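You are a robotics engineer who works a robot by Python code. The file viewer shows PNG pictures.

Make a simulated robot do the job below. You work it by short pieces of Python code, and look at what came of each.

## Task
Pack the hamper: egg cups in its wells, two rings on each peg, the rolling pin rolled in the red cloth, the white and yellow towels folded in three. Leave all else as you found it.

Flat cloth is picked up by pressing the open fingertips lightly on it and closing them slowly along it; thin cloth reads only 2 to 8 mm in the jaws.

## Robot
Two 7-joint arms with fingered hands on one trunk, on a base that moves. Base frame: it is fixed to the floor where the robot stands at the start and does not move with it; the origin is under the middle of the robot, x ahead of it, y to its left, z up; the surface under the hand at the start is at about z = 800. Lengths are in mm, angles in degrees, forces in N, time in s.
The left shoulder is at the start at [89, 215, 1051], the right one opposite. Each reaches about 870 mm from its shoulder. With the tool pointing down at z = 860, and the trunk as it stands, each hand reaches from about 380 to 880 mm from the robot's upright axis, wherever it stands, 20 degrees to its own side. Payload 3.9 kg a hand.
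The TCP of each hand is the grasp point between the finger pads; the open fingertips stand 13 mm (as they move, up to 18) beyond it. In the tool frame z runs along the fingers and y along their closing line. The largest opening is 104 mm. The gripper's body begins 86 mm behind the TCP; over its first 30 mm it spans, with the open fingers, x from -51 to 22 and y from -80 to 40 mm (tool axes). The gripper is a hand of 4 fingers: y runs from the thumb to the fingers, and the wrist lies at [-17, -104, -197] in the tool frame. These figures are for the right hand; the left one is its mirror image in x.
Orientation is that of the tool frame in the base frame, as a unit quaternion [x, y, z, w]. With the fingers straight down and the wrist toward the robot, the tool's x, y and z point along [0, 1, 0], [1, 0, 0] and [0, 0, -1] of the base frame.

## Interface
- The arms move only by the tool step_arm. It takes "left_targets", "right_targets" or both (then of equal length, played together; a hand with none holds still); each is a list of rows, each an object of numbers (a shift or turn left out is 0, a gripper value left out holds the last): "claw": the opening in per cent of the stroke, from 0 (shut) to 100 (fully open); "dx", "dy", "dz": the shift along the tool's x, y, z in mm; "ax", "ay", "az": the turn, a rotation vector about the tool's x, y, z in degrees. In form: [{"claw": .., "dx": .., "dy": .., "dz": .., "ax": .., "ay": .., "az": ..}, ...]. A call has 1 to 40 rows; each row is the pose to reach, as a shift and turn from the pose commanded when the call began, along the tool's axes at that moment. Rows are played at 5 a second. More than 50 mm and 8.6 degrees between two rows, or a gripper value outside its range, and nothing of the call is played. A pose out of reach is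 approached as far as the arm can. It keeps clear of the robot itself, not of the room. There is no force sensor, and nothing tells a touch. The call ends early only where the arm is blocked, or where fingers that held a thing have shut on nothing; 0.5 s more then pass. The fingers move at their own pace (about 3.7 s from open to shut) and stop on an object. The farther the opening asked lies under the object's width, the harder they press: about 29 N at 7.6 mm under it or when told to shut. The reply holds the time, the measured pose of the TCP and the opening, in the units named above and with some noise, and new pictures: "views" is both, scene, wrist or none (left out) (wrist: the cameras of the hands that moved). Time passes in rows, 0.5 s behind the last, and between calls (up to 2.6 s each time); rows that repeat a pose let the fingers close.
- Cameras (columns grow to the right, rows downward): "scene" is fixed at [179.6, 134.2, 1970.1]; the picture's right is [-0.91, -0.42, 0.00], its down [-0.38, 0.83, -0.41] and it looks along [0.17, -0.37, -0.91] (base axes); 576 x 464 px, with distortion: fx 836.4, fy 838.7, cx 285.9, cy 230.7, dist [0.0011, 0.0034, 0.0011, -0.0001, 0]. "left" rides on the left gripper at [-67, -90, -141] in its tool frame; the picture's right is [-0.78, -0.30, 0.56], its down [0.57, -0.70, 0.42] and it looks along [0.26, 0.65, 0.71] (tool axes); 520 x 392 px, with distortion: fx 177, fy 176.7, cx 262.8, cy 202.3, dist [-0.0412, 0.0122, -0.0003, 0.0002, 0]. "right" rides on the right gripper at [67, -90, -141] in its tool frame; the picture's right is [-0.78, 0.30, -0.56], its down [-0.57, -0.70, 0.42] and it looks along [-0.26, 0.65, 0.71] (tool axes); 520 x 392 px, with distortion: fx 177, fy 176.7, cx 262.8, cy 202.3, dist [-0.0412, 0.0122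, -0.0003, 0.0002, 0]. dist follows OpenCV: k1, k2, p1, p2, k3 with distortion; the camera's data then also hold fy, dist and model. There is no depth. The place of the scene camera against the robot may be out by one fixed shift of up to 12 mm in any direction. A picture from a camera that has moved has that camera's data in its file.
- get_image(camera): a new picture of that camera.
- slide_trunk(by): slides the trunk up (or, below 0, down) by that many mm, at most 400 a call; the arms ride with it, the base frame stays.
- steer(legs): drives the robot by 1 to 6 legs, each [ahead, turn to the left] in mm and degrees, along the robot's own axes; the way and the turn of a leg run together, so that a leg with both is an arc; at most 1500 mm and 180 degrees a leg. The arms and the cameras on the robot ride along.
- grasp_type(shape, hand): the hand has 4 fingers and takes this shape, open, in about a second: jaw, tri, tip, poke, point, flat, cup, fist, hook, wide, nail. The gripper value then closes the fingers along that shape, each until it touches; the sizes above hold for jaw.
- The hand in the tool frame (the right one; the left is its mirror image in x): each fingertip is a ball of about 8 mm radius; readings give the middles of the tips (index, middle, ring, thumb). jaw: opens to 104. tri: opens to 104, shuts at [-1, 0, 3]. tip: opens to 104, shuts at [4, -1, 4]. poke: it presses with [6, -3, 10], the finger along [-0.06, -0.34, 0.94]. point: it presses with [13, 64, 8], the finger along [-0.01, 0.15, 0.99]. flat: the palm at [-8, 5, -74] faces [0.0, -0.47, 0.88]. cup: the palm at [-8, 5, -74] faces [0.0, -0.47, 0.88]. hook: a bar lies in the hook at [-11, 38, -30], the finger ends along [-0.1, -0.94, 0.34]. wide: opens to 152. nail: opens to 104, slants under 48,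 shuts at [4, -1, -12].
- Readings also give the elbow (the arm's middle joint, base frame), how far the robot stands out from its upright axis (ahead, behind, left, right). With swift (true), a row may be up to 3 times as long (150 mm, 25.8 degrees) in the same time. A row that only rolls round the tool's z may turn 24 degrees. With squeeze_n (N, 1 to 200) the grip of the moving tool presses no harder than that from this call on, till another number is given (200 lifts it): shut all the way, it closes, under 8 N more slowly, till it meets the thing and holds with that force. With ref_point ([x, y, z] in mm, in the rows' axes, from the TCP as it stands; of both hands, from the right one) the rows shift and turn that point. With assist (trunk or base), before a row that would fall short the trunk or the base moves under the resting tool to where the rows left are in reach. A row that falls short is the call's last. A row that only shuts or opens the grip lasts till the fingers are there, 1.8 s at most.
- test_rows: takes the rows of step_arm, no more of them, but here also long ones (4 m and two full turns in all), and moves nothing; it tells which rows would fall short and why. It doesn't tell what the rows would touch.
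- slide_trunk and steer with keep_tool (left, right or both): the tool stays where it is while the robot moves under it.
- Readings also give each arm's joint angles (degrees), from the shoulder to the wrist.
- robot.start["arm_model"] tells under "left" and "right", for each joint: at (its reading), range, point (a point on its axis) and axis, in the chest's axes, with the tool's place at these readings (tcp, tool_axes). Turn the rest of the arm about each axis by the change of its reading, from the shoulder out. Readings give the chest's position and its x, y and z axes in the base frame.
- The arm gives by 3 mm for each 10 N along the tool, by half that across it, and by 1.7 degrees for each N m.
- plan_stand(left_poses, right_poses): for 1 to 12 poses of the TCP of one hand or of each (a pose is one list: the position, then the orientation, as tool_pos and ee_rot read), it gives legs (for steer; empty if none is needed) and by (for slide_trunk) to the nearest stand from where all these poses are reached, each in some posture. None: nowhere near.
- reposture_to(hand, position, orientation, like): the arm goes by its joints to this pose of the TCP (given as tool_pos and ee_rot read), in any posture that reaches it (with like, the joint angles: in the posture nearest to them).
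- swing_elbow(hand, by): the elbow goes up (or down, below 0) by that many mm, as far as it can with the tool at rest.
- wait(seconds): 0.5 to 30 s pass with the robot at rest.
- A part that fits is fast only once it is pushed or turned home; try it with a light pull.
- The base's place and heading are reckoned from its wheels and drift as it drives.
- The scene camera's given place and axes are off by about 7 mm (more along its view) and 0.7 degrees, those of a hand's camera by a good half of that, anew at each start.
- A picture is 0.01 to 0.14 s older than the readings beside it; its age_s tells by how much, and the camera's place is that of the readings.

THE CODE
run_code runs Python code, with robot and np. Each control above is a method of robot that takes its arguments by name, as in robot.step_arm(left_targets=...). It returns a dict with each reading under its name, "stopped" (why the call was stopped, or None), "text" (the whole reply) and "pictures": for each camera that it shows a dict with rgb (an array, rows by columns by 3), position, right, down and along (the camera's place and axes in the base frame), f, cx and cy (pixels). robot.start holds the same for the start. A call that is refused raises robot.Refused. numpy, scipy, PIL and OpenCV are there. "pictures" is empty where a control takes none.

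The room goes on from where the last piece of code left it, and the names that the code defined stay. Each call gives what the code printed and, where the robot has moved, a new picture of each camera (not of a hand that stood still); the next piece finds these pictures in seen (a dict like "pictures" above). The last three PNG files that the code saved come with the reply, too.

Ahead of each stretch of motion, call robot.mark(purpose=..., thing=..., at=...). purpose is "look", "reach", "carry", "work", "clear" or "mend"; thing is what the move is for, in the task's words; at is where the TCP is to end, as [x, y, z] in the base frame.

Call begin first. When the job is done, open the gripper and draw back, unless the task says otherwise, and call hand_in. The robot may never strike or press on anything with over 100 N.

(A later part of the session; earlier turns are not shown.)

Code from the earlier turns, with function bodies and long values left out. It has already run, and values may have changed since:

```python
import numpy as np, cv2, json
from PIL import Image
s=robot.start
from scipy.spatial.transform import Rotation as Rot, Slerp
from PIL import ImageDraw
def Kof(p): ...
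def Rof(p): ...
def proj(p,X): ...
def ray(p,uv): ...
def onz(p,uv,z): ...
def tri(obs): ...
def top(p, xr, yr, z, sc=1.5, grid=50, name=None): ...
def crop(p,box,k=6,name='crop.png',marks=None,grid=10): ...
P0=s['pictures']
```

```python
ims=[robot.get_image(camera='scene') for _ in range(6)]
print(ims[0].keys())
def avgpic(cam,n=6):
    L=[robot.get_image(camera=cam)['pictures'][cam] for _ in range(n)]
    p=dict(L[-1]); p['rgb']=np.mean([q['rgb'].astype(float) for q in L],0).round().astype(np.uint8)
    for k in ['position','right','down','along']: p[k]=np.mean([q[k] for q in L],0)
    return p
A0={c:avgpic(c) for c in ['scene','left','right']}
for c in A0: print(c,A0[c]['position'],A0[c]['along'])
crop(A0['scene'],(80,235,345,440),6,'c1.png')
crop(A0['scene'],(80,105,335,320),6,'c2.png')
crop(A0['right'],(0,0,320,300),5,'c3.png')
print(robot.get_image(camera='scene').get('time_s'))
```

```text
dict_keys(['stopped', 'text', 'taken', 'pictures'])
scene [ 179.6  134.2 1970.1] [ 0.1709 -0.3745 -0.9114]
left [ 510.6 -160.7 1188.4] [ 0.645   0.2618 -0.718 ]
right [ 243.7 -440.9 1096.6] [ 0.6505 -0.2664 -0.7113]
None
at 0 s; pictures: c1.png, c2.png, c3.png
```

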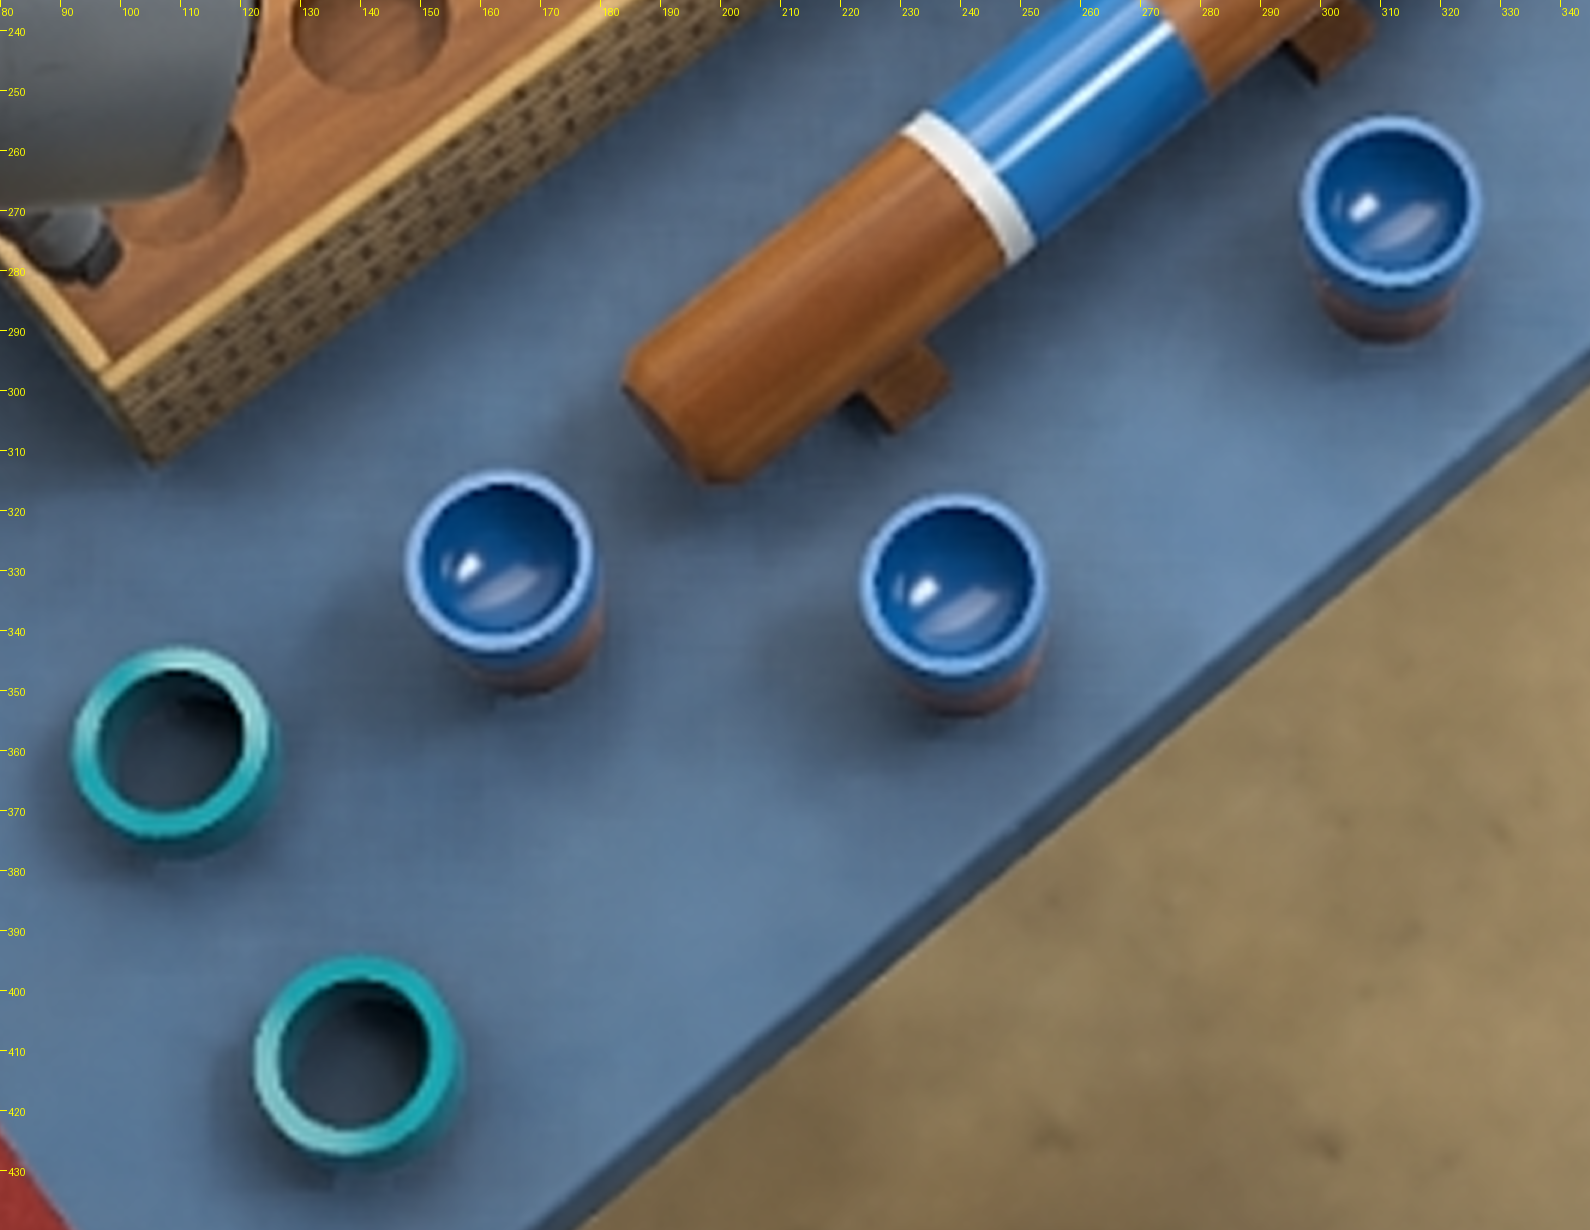

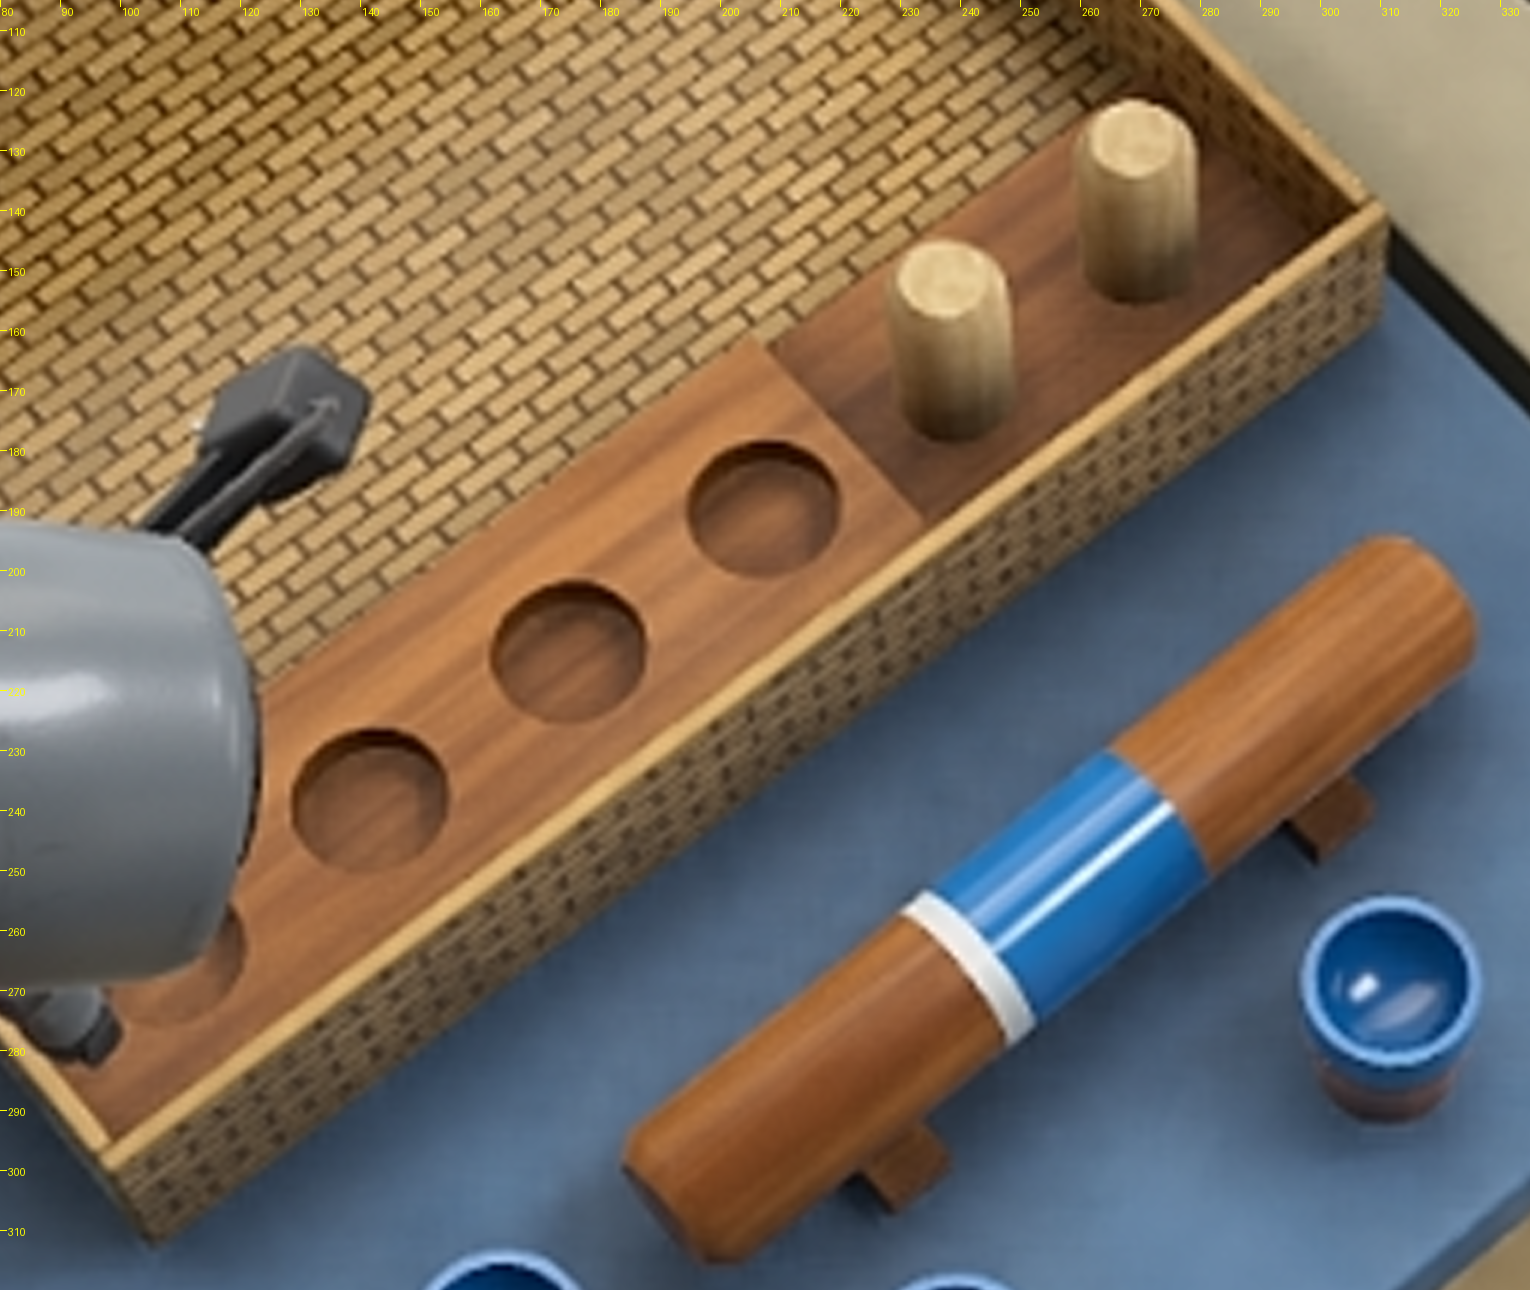

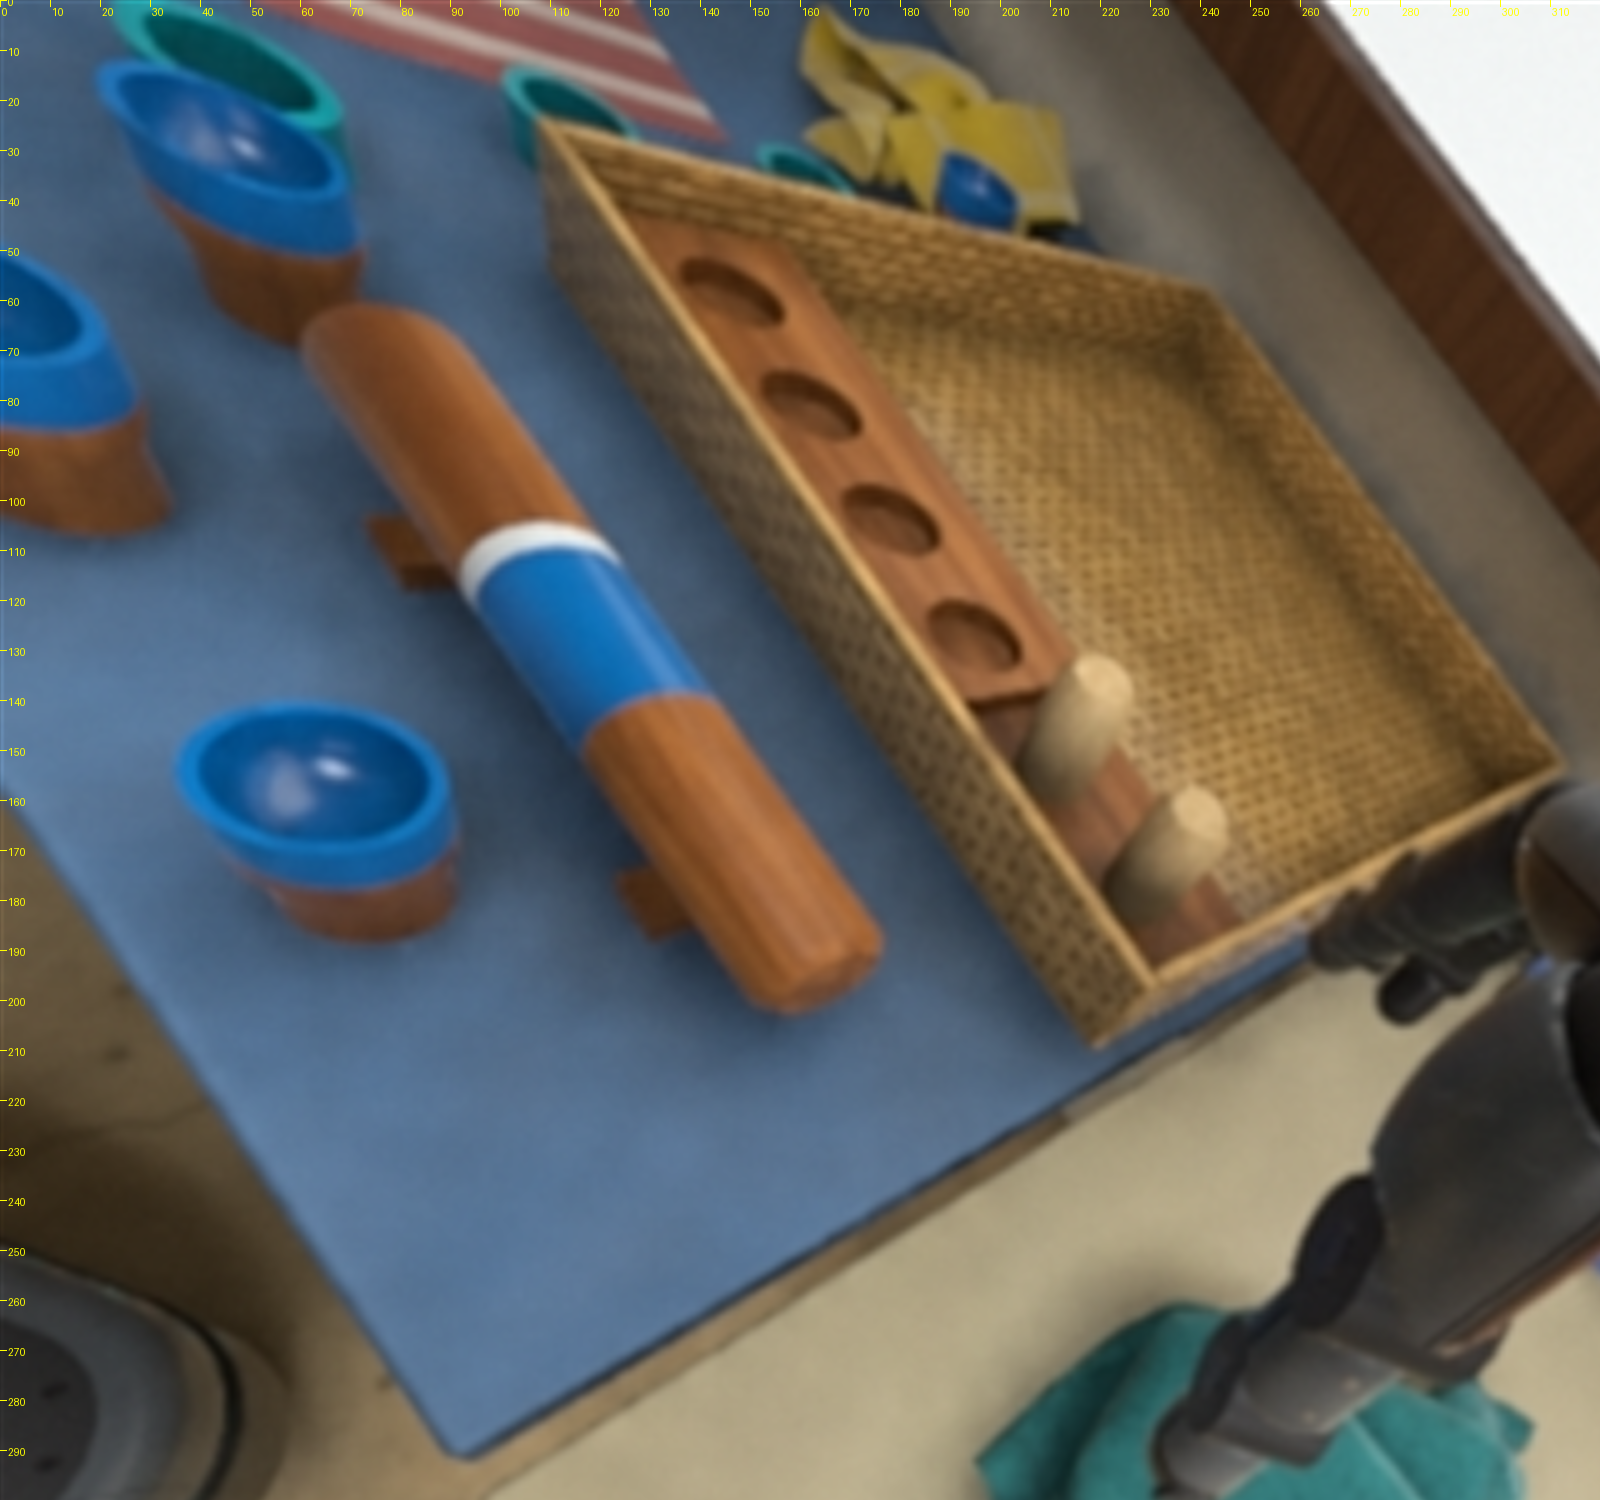

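```python
crop(A0['left'],(270,110,520,392),5,'c1.png')
crop(A0['left'],(150,130,340,392),5,'c2.png')
crop(A0['scene'],(0,0,200,350),4,'c3.png')
```

```text
at 0 s; pictures: c1.png, c2.png, c3.png
```

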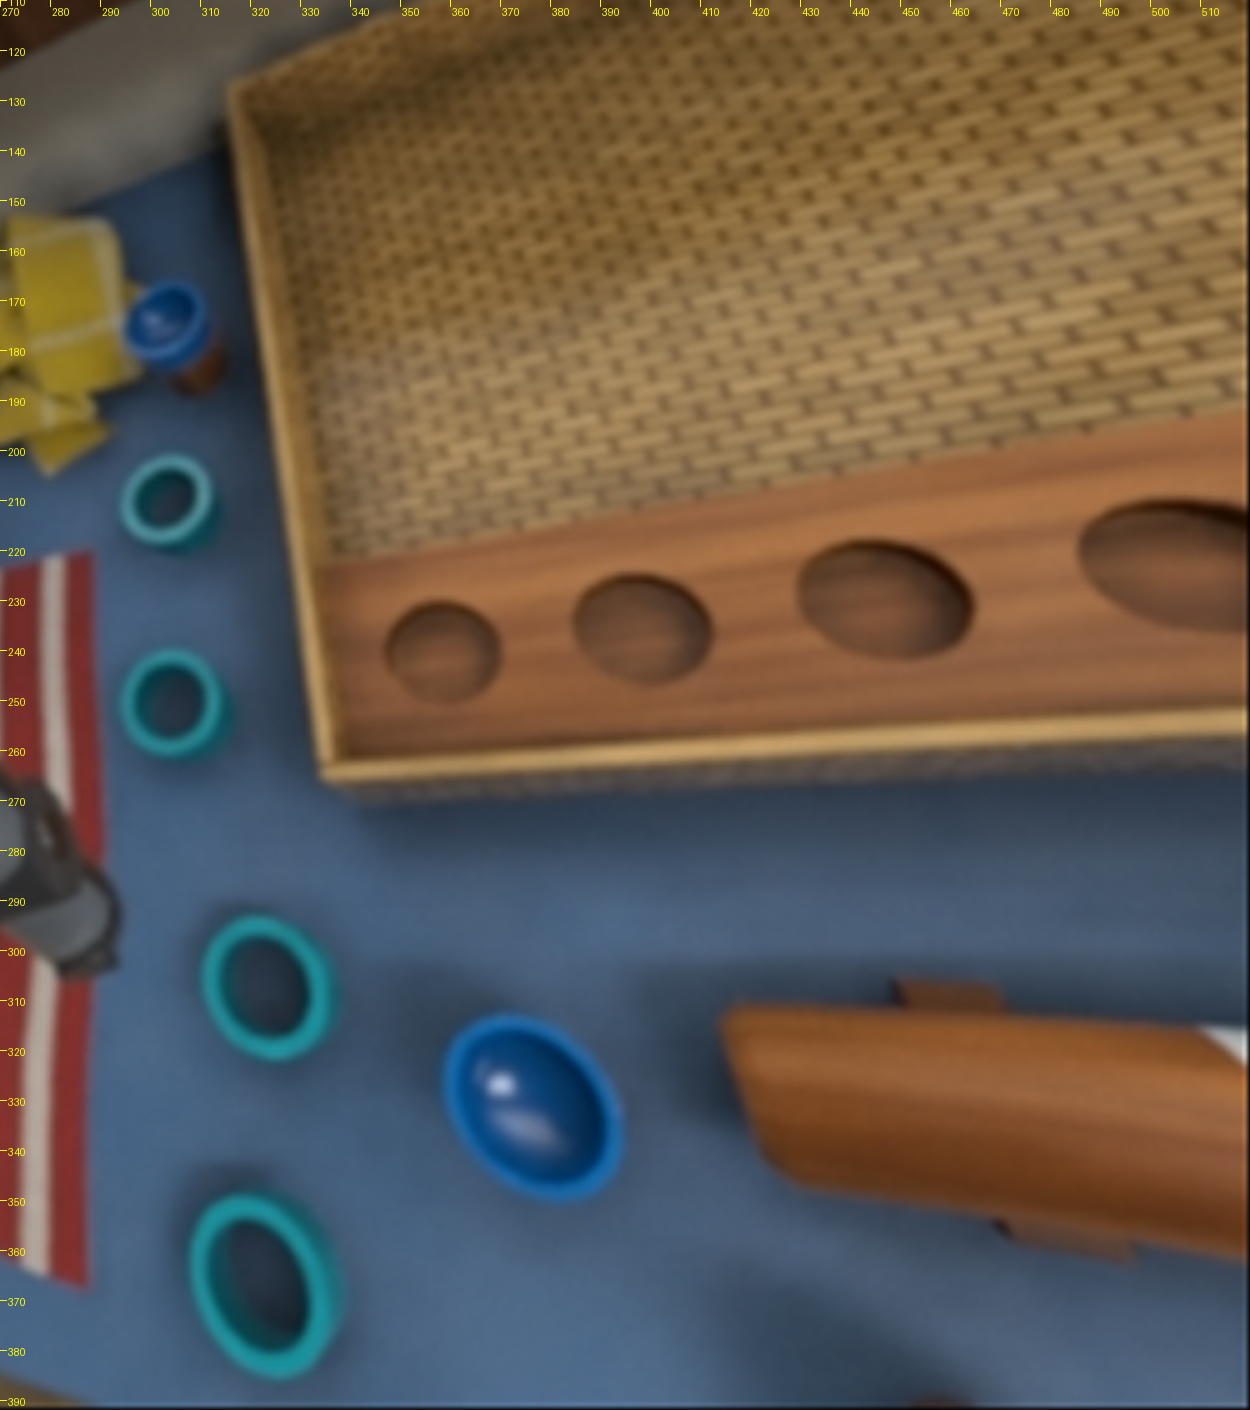

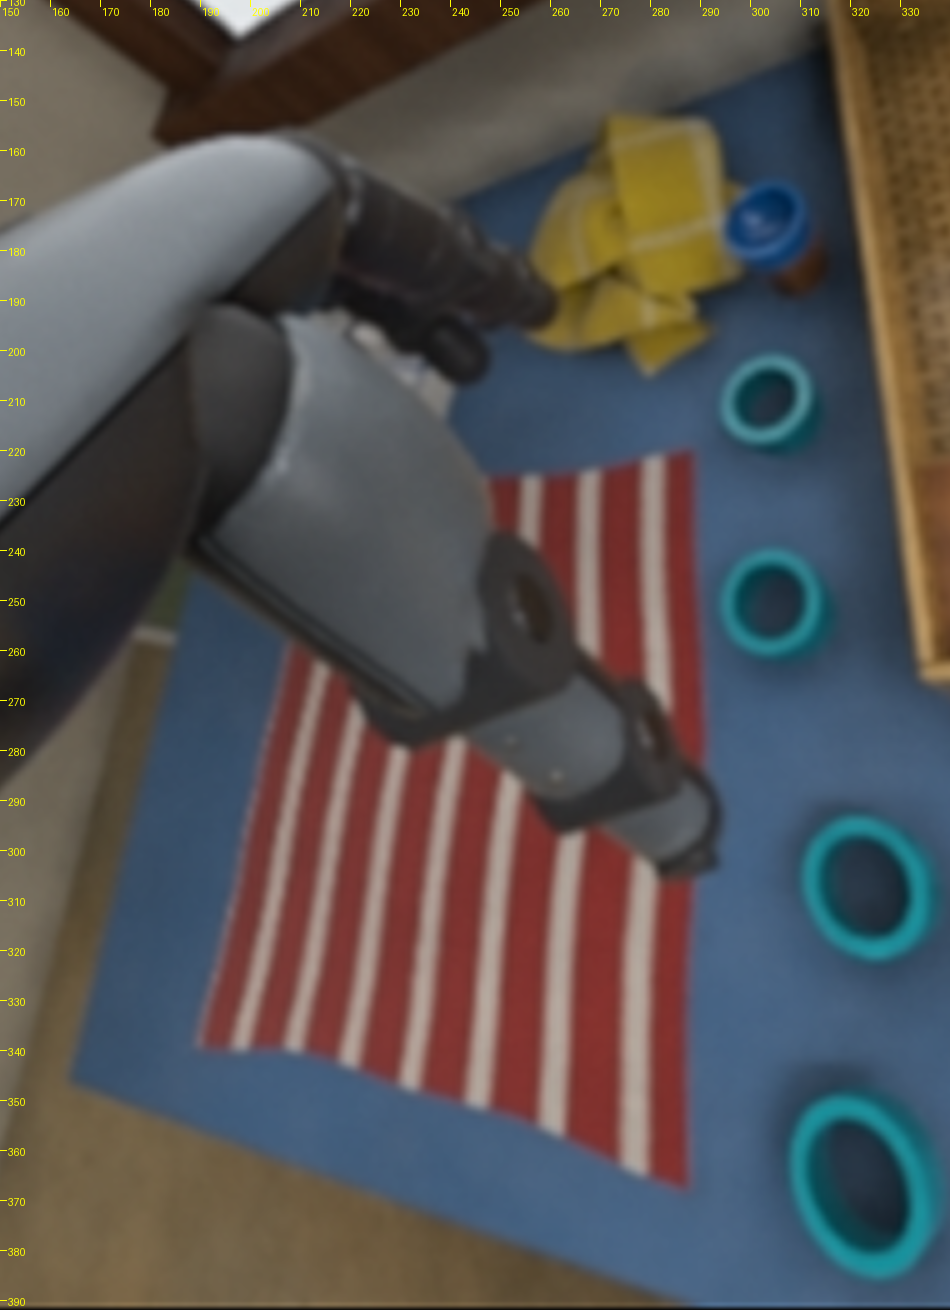

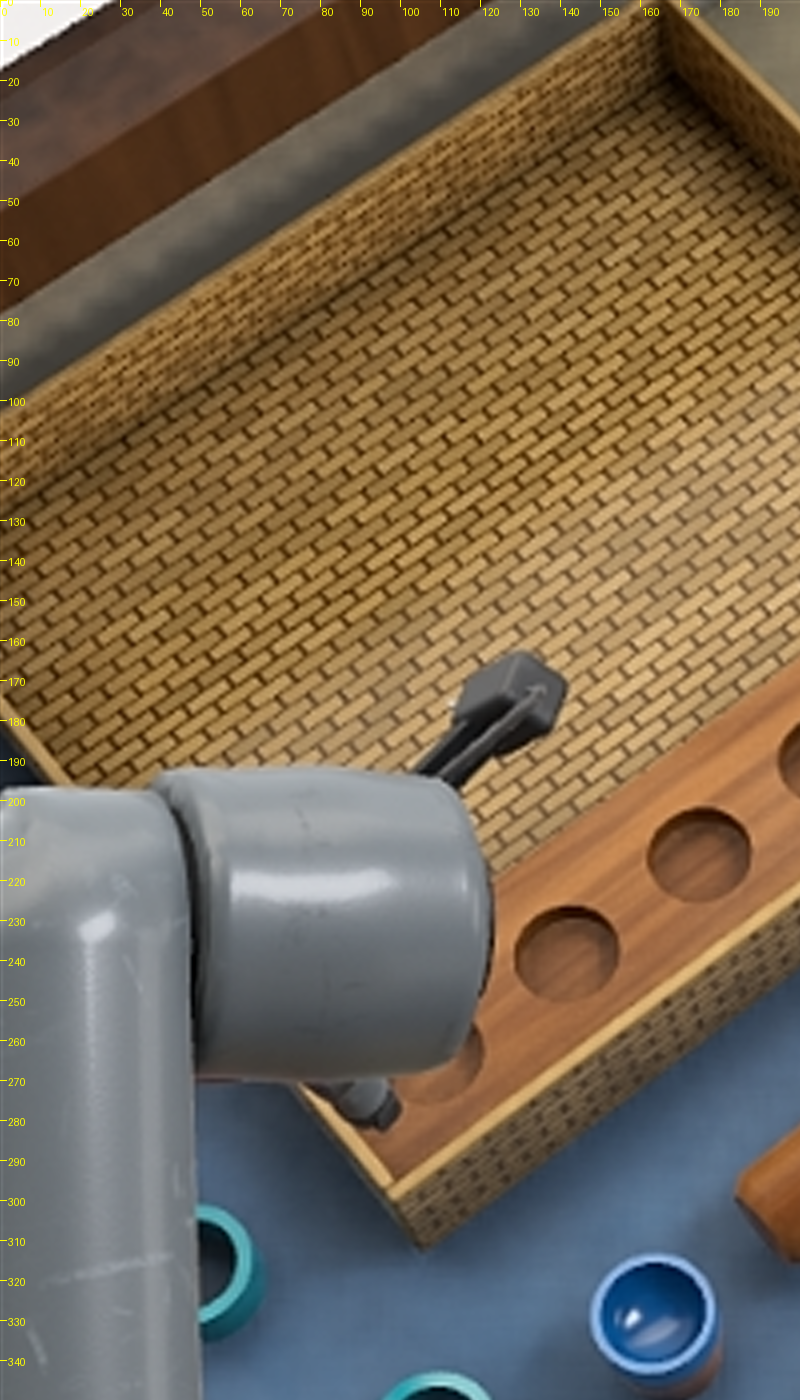

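```python
from scipy.optimize import least_squares
from scipy.ndimage import map_coordinates, gaussian_filter1d
def circfit(p,c,r,win=3.0,arc=None,it=3,fixr=False,w=None):
    c=np.array(c,float);img=p['rgb'].astype(float)
    th=np.radians(np.arange(0,360,5.)) if arc is None else np.radians(np.arange(arc[0],arc[1],4.))
    for _ in range(it):
        rs=r+np.arange(-win-1,win+1.01,0.2)
        X=np.stack([c[0]+np.outer(np.cos(th),rs),c[1]+np.outer(np.sin(th),rs),np.full((len(th),len(rs)),c[2])],-1)
        uv=proj(p,X.reshape(-1,3));H,W=img.shape[:2]
        ok=((uv[:,0]>0)&(uv[:,0]<W-1)&(uv[:,1]>0)&(uv[:,1]<H-1)).reshape(len(th),len(rs)).all(1)
        pr=np.stack([map_coordinates(img[...,k],[uv[:,1],uv[:,0]],order=3,mode='nearest').reshape(len(th),len(rs)) for k in range(3)],-1)
        g=gaussian_filter1d(pr,2,axis=1,order=1)
        g=np.linalg.norm(g,axis=2) if w is None else np.clip(g@np.array(w,float),1e-6,None)
        g=g[:,5:-5];j=g.argmax(1);m=g.max(1);ok&=(j>0)&(j<g.shape[1]-1)
        rr=rs[5:-5][j];pts=np.c_[c[0]+np.cos(th)*rr,c[1]+np.sin(th)*rr][ok];wt=np.sqrt(np.minimum(m[ok]/np.median(m[ok]),1))
        f=lambda q:wt*(np.linalg.norm(pts-q[:2],axis=1)-(r if fixr else q[2]))
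        o=least_squares(f,[c[0],c[1],r],loss='cauchy',f_scale=0.3)
        c[:2]=o.x[:2];r=r if fixr else o.x[2]
    return c,r,float(np.median(np.abs(o.fun))),int(ok.sum())
S,L_,R_=A0['scene'],A0['left'],A0['right']
init={'scene':{'cA':(163.25,328.3),'cB':(238.75,332.2),'cC':(311.7,268.3),'r1':(139.2,410.8),'r2':(108.5,358.7),'w4':(207.2,189.7),'w3':(174.7,213.7),'w2':(141.7,238.5),'p1':(237.2,151.7),'p2':(269.2,128.3)},
'right':{'cC':(63.5,155.8),'cA':(45,27),'w1':(146.2,58.2),'w2':(162.2,81),'w3':(178,104),'w4':(195,127.4),'p1':(220.6,136.6),'p2':(239.6,163)},
'left':{'w1':(358.6,240.4),'w2':(398.4,235.8),'w3':(447,230),'w4':(507,223),'r1':(322,366.5),'r2':(323.2,307.6),'r3':(304.2,250.4),'r4':(303.4,210),'cA':(376.3,331.2),'cD':(302.8,174.4)}}
zz={'c':855,'r':825,'w':825,'p':875}; rr={'c':17.5,'r':17,'w':19.5,'p':10}
obs=[]
for cam in init:
    for n,uv in init[cam].items():
        c=onz(A0[cam],uv,zz[n[0]])[0]
        c2,r,e,k=circfit(A0[cam],c,rr[n[0]],win=2.5)
        print(cam,n,c2.round(1),round(r,2),round(e,2),k,(c2-c).round(1))
        obs.append((cam,n,proj(A0[cam],c2)[0],r,c2[2]))
```

```text
scene cA [ 482.4 -118.5  855. ] 18.3 0.1 72 [ 0.2 -0.2  0. ]
scene cB [ 384.1 -157.1  855. ] 18.28 0.1 67 [-0.2 -0.4  0. ]
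scene cC [ 330.2 -285.8  855. ] 18.32 0.1 64 [-0.4 -0.1  0. ]
scene r1 [465.5  -7.6 825. ] 17.27 0.1 72 [0.4 0.  0. ]
scene r2 [539.8 -54.2 825. ] 17.26 0.1 72 [ 0.4 -0.2  0. ]
scene w4 [ 532.8 -348.8  825. ] 19.82 0.09 72 [-0.1  0.1  0. ]
scene w3 [ 559.2 -292.2  825. ] 19.84 0.1 72 [-0.2 -0.1  0. ]
scene w2 [ 585.5 -235.4  825. ] 19.85 0.08 72 [ 0.2 -0.2  0. ]
scene p1 [ 505.5 -404.2  875. ] 11.15 0.23 67 [ 0.2 -0.7  0. ]
scene p2 [ 479.3 -460.8  875. ] 11.26 0.13 68 [ 0.5 -0.5  0. ]
right cC [ 342.  -286.4  855. ] 17.75 0.1 72 [1.1 0.3 0. ]
right cA [ 491.1 -121.8  855. ] 17.73 0.11 61 [2.4 0.5 0. ]
right w1 [ 630.5 -166.4  825. ] 19.52 0.3 71 [-0.4 -1.3  0. ]
right w2 [ 603.5 -223.8  825. ] 19.62 0.23 71 [ 0.2 -0.3  0. ]
right w3 [ 576.5 -281.   825. ] 19.64 0.14 68 [ 1.1 -0.1  0. ]
right w4 [ 550.  -338.6  825. ] 19.56 0.11 72 [0.4 0.2 0. ]
right p1 [ 518.8 -396.9  875. ] 11.53 0.28 72 [2.4 0.7 0. ]
right p2 [ 492.5 -452.9  875. ] 11.3 0.32 68 [ 1.7 -0.   0. ]
left w1 [ 618.  -173.6  825. ] 19.64 0.11 72 [0.5 0.2 0. ]
left w2 [ 592.4 -230.3  825. ] 19.58 0.09 72 [0.8 0.2 0. ]
left w3 [ 566.8 -286.9  825. ] 19.46 0.1 72 [1.  0.5 0. ]
left w4 [ 541.3 -343.4  825. ] 19.26 0.1 44 [-0.3 -1.1  0. ]
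left r1 [474.2  -9.9 825. ] 16.49 0.09 72 [0.1 1.2 0. ]
left r2 [547.4 -54.8 825. ] 16.34 0.09 72 [1.1 0.6 0. ]
left r3 [655.7 -71.5 825. ] 16.15 0.1 72 [1.  0.5 0. ]
left r4 [ 741.9 -114.8  825. ] 15.69 0.1 72 [1.7 0.5 0. ]
left cA [ 492. -118.  855.] 17.71 0.09 68 [0.7 0.5 0. ]
left cD [ 810.  -162.4  855. ] 17.16 0.26 72 [3.6 0.4 0. ]
at 0 s; pictures: none, as the robot has not moved
```

```python
def adj(p,d):
    q=dict(p);R=Rot.from_rotvec(np.radians(d[3:6])).as_matrix()
    q['position']=p['position']+d[:3]
    for k in ['right','down','along']: q[k]=R@p[k]
    return q
pts_obs=[('scene','FLt',(98.3,300)),('scene','FLb',(105.8,312.7)),('scene','FRt',(311.2,140.3)),('scene','FRb',(310.5,158.3)),
('right','FLt',(107.4,23)),('right','FRt',(230,199.3)),('right','FRb',(219.4,210)),('right','BLt',(242.6,57.6)),('right','BRt',(313.2,153)),
('left','FLt',(334,266.2)),('left','BLt',(315.6,127.6)),('right','TC',(92.4,292.3)),('scene','TC',(403.3,246.8)),
('left','red1',(288.8,220)),('right','red1',(145.5,28)),('left','red0',(287.8,368)),('scene','red0',(107,461)),('left','TL',(163.8,346))]
names=['cA','cB','cC','cD','r1','r2','r3','r4','w1','w2','w3','w4','p1','p2','FL','FR','BL','BR','TC','red0','red1','TL']
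x0={}
for cam,n,uv,r,z in obs: x0.setdefault(n,onz(A0[cam],uv,z)[0][:2])
for cam,n,uv in pts_obs:
    nn=n[:2] if n[:2] in('FL','FR','BL','BR') else n
    x0.setdefault(nn,onz(A0[cam],uv,865 if n.endswith('t') else 800)[0][:2])
zn=['c','r','w','p','h','t']
def unpack(x):
    cams={c:adj(A0[c],x[6*i:6*i+6]) for i,c in enumerate(['scene','left','right'])}
    Z=dict(zip(zn,x[18:24]));xy={n:x[24+2*i:26+2*i] for i,n in enumerate(names)}
    return cams,Z,xy
def P3(n,Z,xy):
    if n[:2] in('FL','FR','BL','BR'): return np.r_[xy[n[:2]],Z['h'] if n[2]=='t' else Z['t']]
    if n in('TC','TL','red0','red1'): return np.r_[xy[n],Z['t']+(1.5 if n[0]=='r' else 0)]
    return np.r_[xy[n],Z[n[0]]]
def res(x):
    cams,Z,xy=unpack(x);o=[]
    o+=list(x[0:3]/9)+list(x[3:6]/0.45)+list(x[6:9]/3)+list(x[9:12]/0.35)+list(x[12:15]/3)+list(x[15:18]/0.35)
    for cam,n,uv,r,z in obs: o+=list((proj(cams[cam],P3(n,Z,xy))[0]-uv)/(0.5 if n[0]=='p' else 0.2))
    for cam,n,uv in pts_obs: o+=list((proj(cams[cam],P3(n,Z,xy))[0]-uv)/0.7)
    o+=list((xy['w1']-2*xy['w2']+xy['w3'])/0.2)+list((xy['w2']-2*xy['w3']+xy['w4'])/0.2)
    o+=list((xy['FL']-xy['FR']-xy['BL']+xy['BR'])/0.5)
    a=xy['FL']-xy['FR'];b=xy['BL']-xy['FL'];o.append(a@b/np.linalg.norm(a)/0.5)
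    o.append((Z['t']-800)/8)
    return np.array(o)
x=np.r_[np.zeros(18),855,825,825,875,865,800,np.concatenate([x0[n] for n in names])]
o=least_squares(res,x,loss='soft_l1')
cams,Z,xy=unpack(o.x);print(o.x[:18].reshape(3,6).round(2),{k:round(v,1) for k,v in Z.items()},o.cost)
for n in names: print(n,xy[n].round(1))
for cam,n,uv,r,z in obs:
    X=P3(n,Z,xy);print(cam,n,(proj(cams[cam],X)[0]-uv).round(2),round(r*(cams[cam]['position'][2]-X[2])/(A0[cam]['position'][2]-z),2))
for cam,n,uv in pts_obs: print(cam,n,(proj(cams[cam],P3(n,Z,xy))[0]-uv).round(2))
cov=np.linalg.inv(o.jac.T@o.jac);print(np.sqrt(np.diag(cov))[:30].round(2))
BA0=o.x.copy()
```

```text
[[ 8.64  1.99 -8.19 -0.   -0.04  0.27]
 [-0.1   0.87  0.77  0.17 -0.2  -0.26]
 [-0.61 -1.13  0.64 -0.01  0.6   0.11]] {'c': np.float64(847.3), 'r': np.float64(817.5), 'w': np.float64(827.0), 'p': np.float64(873.2), 'h': np.float64(849.2), 't': np.float64(793.7)} 16.14670556246829
cA [ 492.9 -115.1]
cB [ 394.7 -154.1]
cC [ 341.4 -282.8]
cD [ 819.7 -162. ]
r1 [475.3  -4.3]
r2 [549.9 -50.5]
r3 [661. -68.]
r4 [ 749.2 -112.8]
w1 [ 618.9 -172.2]
w2 [ 593.  -228.4]
w3 [ 567.2 -284.6]
w4 [ 541.5 -340.9]
p1 [ 515.5 -397.6]
p2 [ 489.6 -453.8]
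FL [ 594.7 -112.4]
FR [ 428.2 -474.7]
BL [ 928.5 -265.8]
BR [ 762. -628.]
TC [ 238.2 -399.2]
red0 [487.5  70.8]
red1 [761.6 -61.2]
TL [634.8 468. ]
scene cA [-0.02 -0.09] 18.29
scene cB [-0. -0.] 18.27
scene cC [-0.    0.13] 18.31
scene r1 [0.02 0.02] 17.26
scene r2 [-0.01 -0.03] 17.25
scene w4 [-0.12  0.04] 19.64
scene w3 [0.01 0.06] 19.66
scene w2 [ 0.06 -0.05] 19.68
scene p1 [0.03 0.03] 11.09
scene p2 [-0.01  0.15] 11.19
right cC [0.05 0.04] 18.36
right cA [-0.1  -0.02] 18.34
right w1 [-0.06 -0.01] 19.43
right w2 [0.03 0.  ] 19.52
right w3 [0.19 0.03] 19.54
right w4 [ 0.04 -0.03] 19.47
right p1 [ 0.06 -0.04] 11.66
right p2 [0.17 0.02] 11.43
left w1 [ 0.03 -0.01] 19.57
left w2 [-0.07  0.01] 19.52
left w3 [-0.08  0.05] 19.39
left w4 [0.08 0.04] 19.2
left r1 [ 0.   -0.03] 16.87
left r2 [-0.01  0.04] 16.72
left r3 [0. 0.] 16.52
left r4 [-0. -0.] 16.04
left cA [ 0.04 -0.08] 18.16
left cD [ 0. -0.] 17.59
scene FLt [-0.11  0.17]
scene FLb [0.14 0.23]
scene FRt [ 0.1 -0.2]
scene FRb [-0.14 -0.4 ]
right FLt [-0.1   0.34]
right FRt [-0.09 -1.33]
right FRb [-1.39  0.36]
right BLt [-0.75  0.03]
right BRt [0.35 0.8 ]
left FLt [ 0.39 -0.41]
left BLt [-0.44 -0.41]
right TC [-0.43 -0.68]
scene TC [ 0.73 -3.44]
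left red1 [-0.8   0.47]
right red1 [0.17 1.02]
left red0 [-0.19  0.19]
scene red0 [-0.04 -0.19]
left TL [0. 0.]
[6.15 5.97 8.3  0.26 0.27 0.26 2.56 2.62 2.29 0.25 0.32 0.26 2.58 2.83
 2.33 0.16 0.24 0.25 3.5  3.8  3.75 3.54 3.77 4.22 2.85 2.9  2.55 2.7
 2.43 2.44]
at 0 s; pictures: none, as the robot has not moved
```

```python
ANG=-np.degrees(np.arctan2(*(xy['FL']-xy['FR'])));print(ANG)
U=np.array([np.cos(np.radians(ANG)),np.sin(np.radians(ANG))]);V=np.array([-U[1],U[0]])
def uv_(p): return np.array([np.dot(p[:2],U),np.dot(p[:2],V)])
for n in names: print(n,uv_(xy[n]).round(1),end='; ')
AM=s['arm_model']
def fk(h,q,full=False):
    m=AM[h];R=np.eye(3);t=np.zeros(3);pts=[];axs=[]
    for i in range(7):
        a=np.array(m['axis'][i]);a=a/np.linalg.norm(a);p=np.array(m['point'][i])
        pts.append(R@p+t);axs.append(R@a)
        Ri=Rot.from_rotvec(a*np.radians(q[i]-m['at'][i])).as_matrix()
        t=R@(p-Ri@p)+t;R=R@Ri
    P=R@np.array(m['tcp'])+t;Rt=R@np.array(m['tool_axes']).T
    return (P,Rt,np.array(pts),np.array(axs)) if full else (P,Rt)
def ik(h,P,Rt,q0,it=60,center=0.02):
    q=np.array(q0,float);rg=np.array(AM[h]['range']);mid=rg.mean(1);half=(rg[:,1]-rg[:,0])/2
    for k in range(it):
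        p,R,pts,axs=fk(h,q,True)
        e=np.r_[P-p,200*Rot.from_matrix(Rt@R.T).as_rotvec()]
        J=np.r_[np.cross(axs,p-pts).T,200*axs.T]
        Jp=J.T@np.linalg.inv(J@J.T+25*np.eye(6));dq=np.degrees(Jp@e)
        z=(q-mid)/half
        if k<it-8: dq+=(np.eye(7)-np.linalg.pinv(J)@J)@(-center*400*z**5)
        mx=np.abs(dq).max()
        if mx>12:dq*=12/mx
        q=np.clip(q+dq,rg[:,0]+1,rg[:,1]-1)
    p,R=fk(h,q)
    return q,np.linalg.norm(P-p),np.degrees(Rot.from_matrix(Rt@R.T).magnitude())
RD=np.array([[0,1,0],[1,0,0],[0,0,-1.]])
def ori(yaw=0,pitch=0,roll=0):
    # yaw about base z; pitch>0 tips the fingers ahead (away from the wrist); roll about the closing line
    return Rot.from_euler('z',yaw,degrees=True).as_matrix()@Rot.from_euler('y',-pitch,degrees=True).as_matrix()@Rot.from_euler('x',roll,degrees=True).as_matrix()@RD
ch=np.array(s['chest position'])
for h,n,z,yw in [('right','cC',841,0),('right','cB',841,10),('right','cB',841,30),('right','w4',865,0),('right','w3',865,10),('left','cA',841,-25),('left','cB',841,-35),('left','cD',841,-25),('left','w1',865,-25),('left','w2',865,-25),('left','w3',865,-35),('left','p1',865,-45),('left','p2',865,-45),('right','r1',815,25),('right','r2',815,25),('right','r3',815,25),('right','r4',815,25),('right','p2',865,25),('right','p2',865,0)]:
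    q,e,a=ik(h,np.r_[xy[n],z]-ch,ori(yw),s[h+'_joint angles']);print('\n',h,n,yw,q.round(0),round(e,1),round(a,1),end='')
def circ(c,r,n=72): 
    t=np.linspace(0,2*np.pi,n,endpoint=False);return np.c_[c[0]+r*np.cos(t),c[1]+r*np.sin(t),np.full(n,c[2])]
mk=[]
for n in ['cA','cB','cC']:
    for z,r in [(847.3,22),(829,21),(793.7,17.5)]: mk+=list(proj(cams['right'],circ(np.r_[xy[n],z],r,40)))
crop(cams['right'],(0,0,120,200),8,'c1.png',marks=mk)
mk=[]
for n in ['cA','cB','cC']:
    for z,r in [(847.3,22),(829,21),(793.7,17.5)]: mk+=list(proj(cams['scene'],circ(np.r_[xy[n],z],r,40)))
for n in ['w2','w3','w4']: mk+=list(proj(cams['scene'],circ(np.r_[xy[n],817],19.6,40)))
for n in ['p1','p2']: mk+=list(proj(cams['scene'],circ(np.r_[xy[n],812],15,40)))
crop(cams['scene'],(120,110,335,360),7,'c2.png',marks=mk)
```

```text
-24.683426594791662
cA [495.9 101.2]; cB [423.   24.8]; cC [ 428.3 -114.4]; cD [812.5 195.1]; r1 [433.7 194.6]; r2 [520.8 183.8]; r3 [629.  214.2]; r4 [727.9 210.4]; w1 [634.2 102. ]; w2 [634.2  40.1]; w3 [634.3 -21.8]; w4 [634.3 -83.6]; p1 [ 634.4 -146. ]; p2 [ 634.4 -207.9]; FL [587.3 146.3]; FR [ 587.3 -252.5]; BL [954.7 146.3]; BR [ 954.7 -252.4]; TC [ 383.1 -263.2]; red0 [413.3 267.9]; red1 [717.6 262.4]; TL [381.3 690.3]; 
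 right cC 0 [-40.  33.  19. 143.  35. -94.  27.] 221.9 33.7
 right cB 10 [  5.  62. -17. 143.  37. -94.  56.] 126.2 18.6
 right cB 30 [ -1.  71.  -4. 143.  56. -76.  37.] 115.8 16.0
 right w4 0 [ 12.  91. -10. 126.  66. -63.  46.] 0.0 0.0
 right w3 10 [ 30.  83. -25. 124.  66. -65.  40.] 0.0 0.0
 left cA -25 [ 104.   38.  -89.   99. -107.   58. -113.] 0.0 0.0
 left cB -35 [ 109.   34.  -87.  109. -108.   59. -106.] 0.0 0.0
 left cD -25 [ 104.  -22.  -78.    3.  -67.   65. -171.] 365.5 25.7
 left w1 -25 [ 102.   21.  -86.   60.  -96.   55. -139.] 0.0 0.0
 left w2 -25 [ 105.   12.  -86.   54.  -96.   57. -136.] 0.0 0.0
 left w3 -35 [ 105.    4.  -84.   45.  -92.   55. -147.] 0.0 0.0
 left p1 -45 [ 110.  -22. -115.    3.  -41.   55. -171.] 67.0 7.9
 left p2 -45 [ 117.  -22. -137.    3.  -16.   52. -168.] 129.9 10.9
 right r1 25 [ 54.  52. -61. 134.  40. -81.  64.] 0.0 0.0
 right r2 25 [ 53.  55. -55. 124.  47. -72.  52.] 0.0 0.0
 right r3 25 [ 60.  47. -55.  99.  54. -66.  37.] 0.0 0.0
 right r4 25 [ 65.  38. -51.  73.  60. -62.  18.] 0.0 0.0
 right p2 25 [-12.  76.  26. 114.  90. -72. -10.] 0.0 0.0
 right p2 0 [-17.  75.  26. 122.  70. -71.  22.] 0.0 0.0
at 0 s; pictures: c1.png, c2.png
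```

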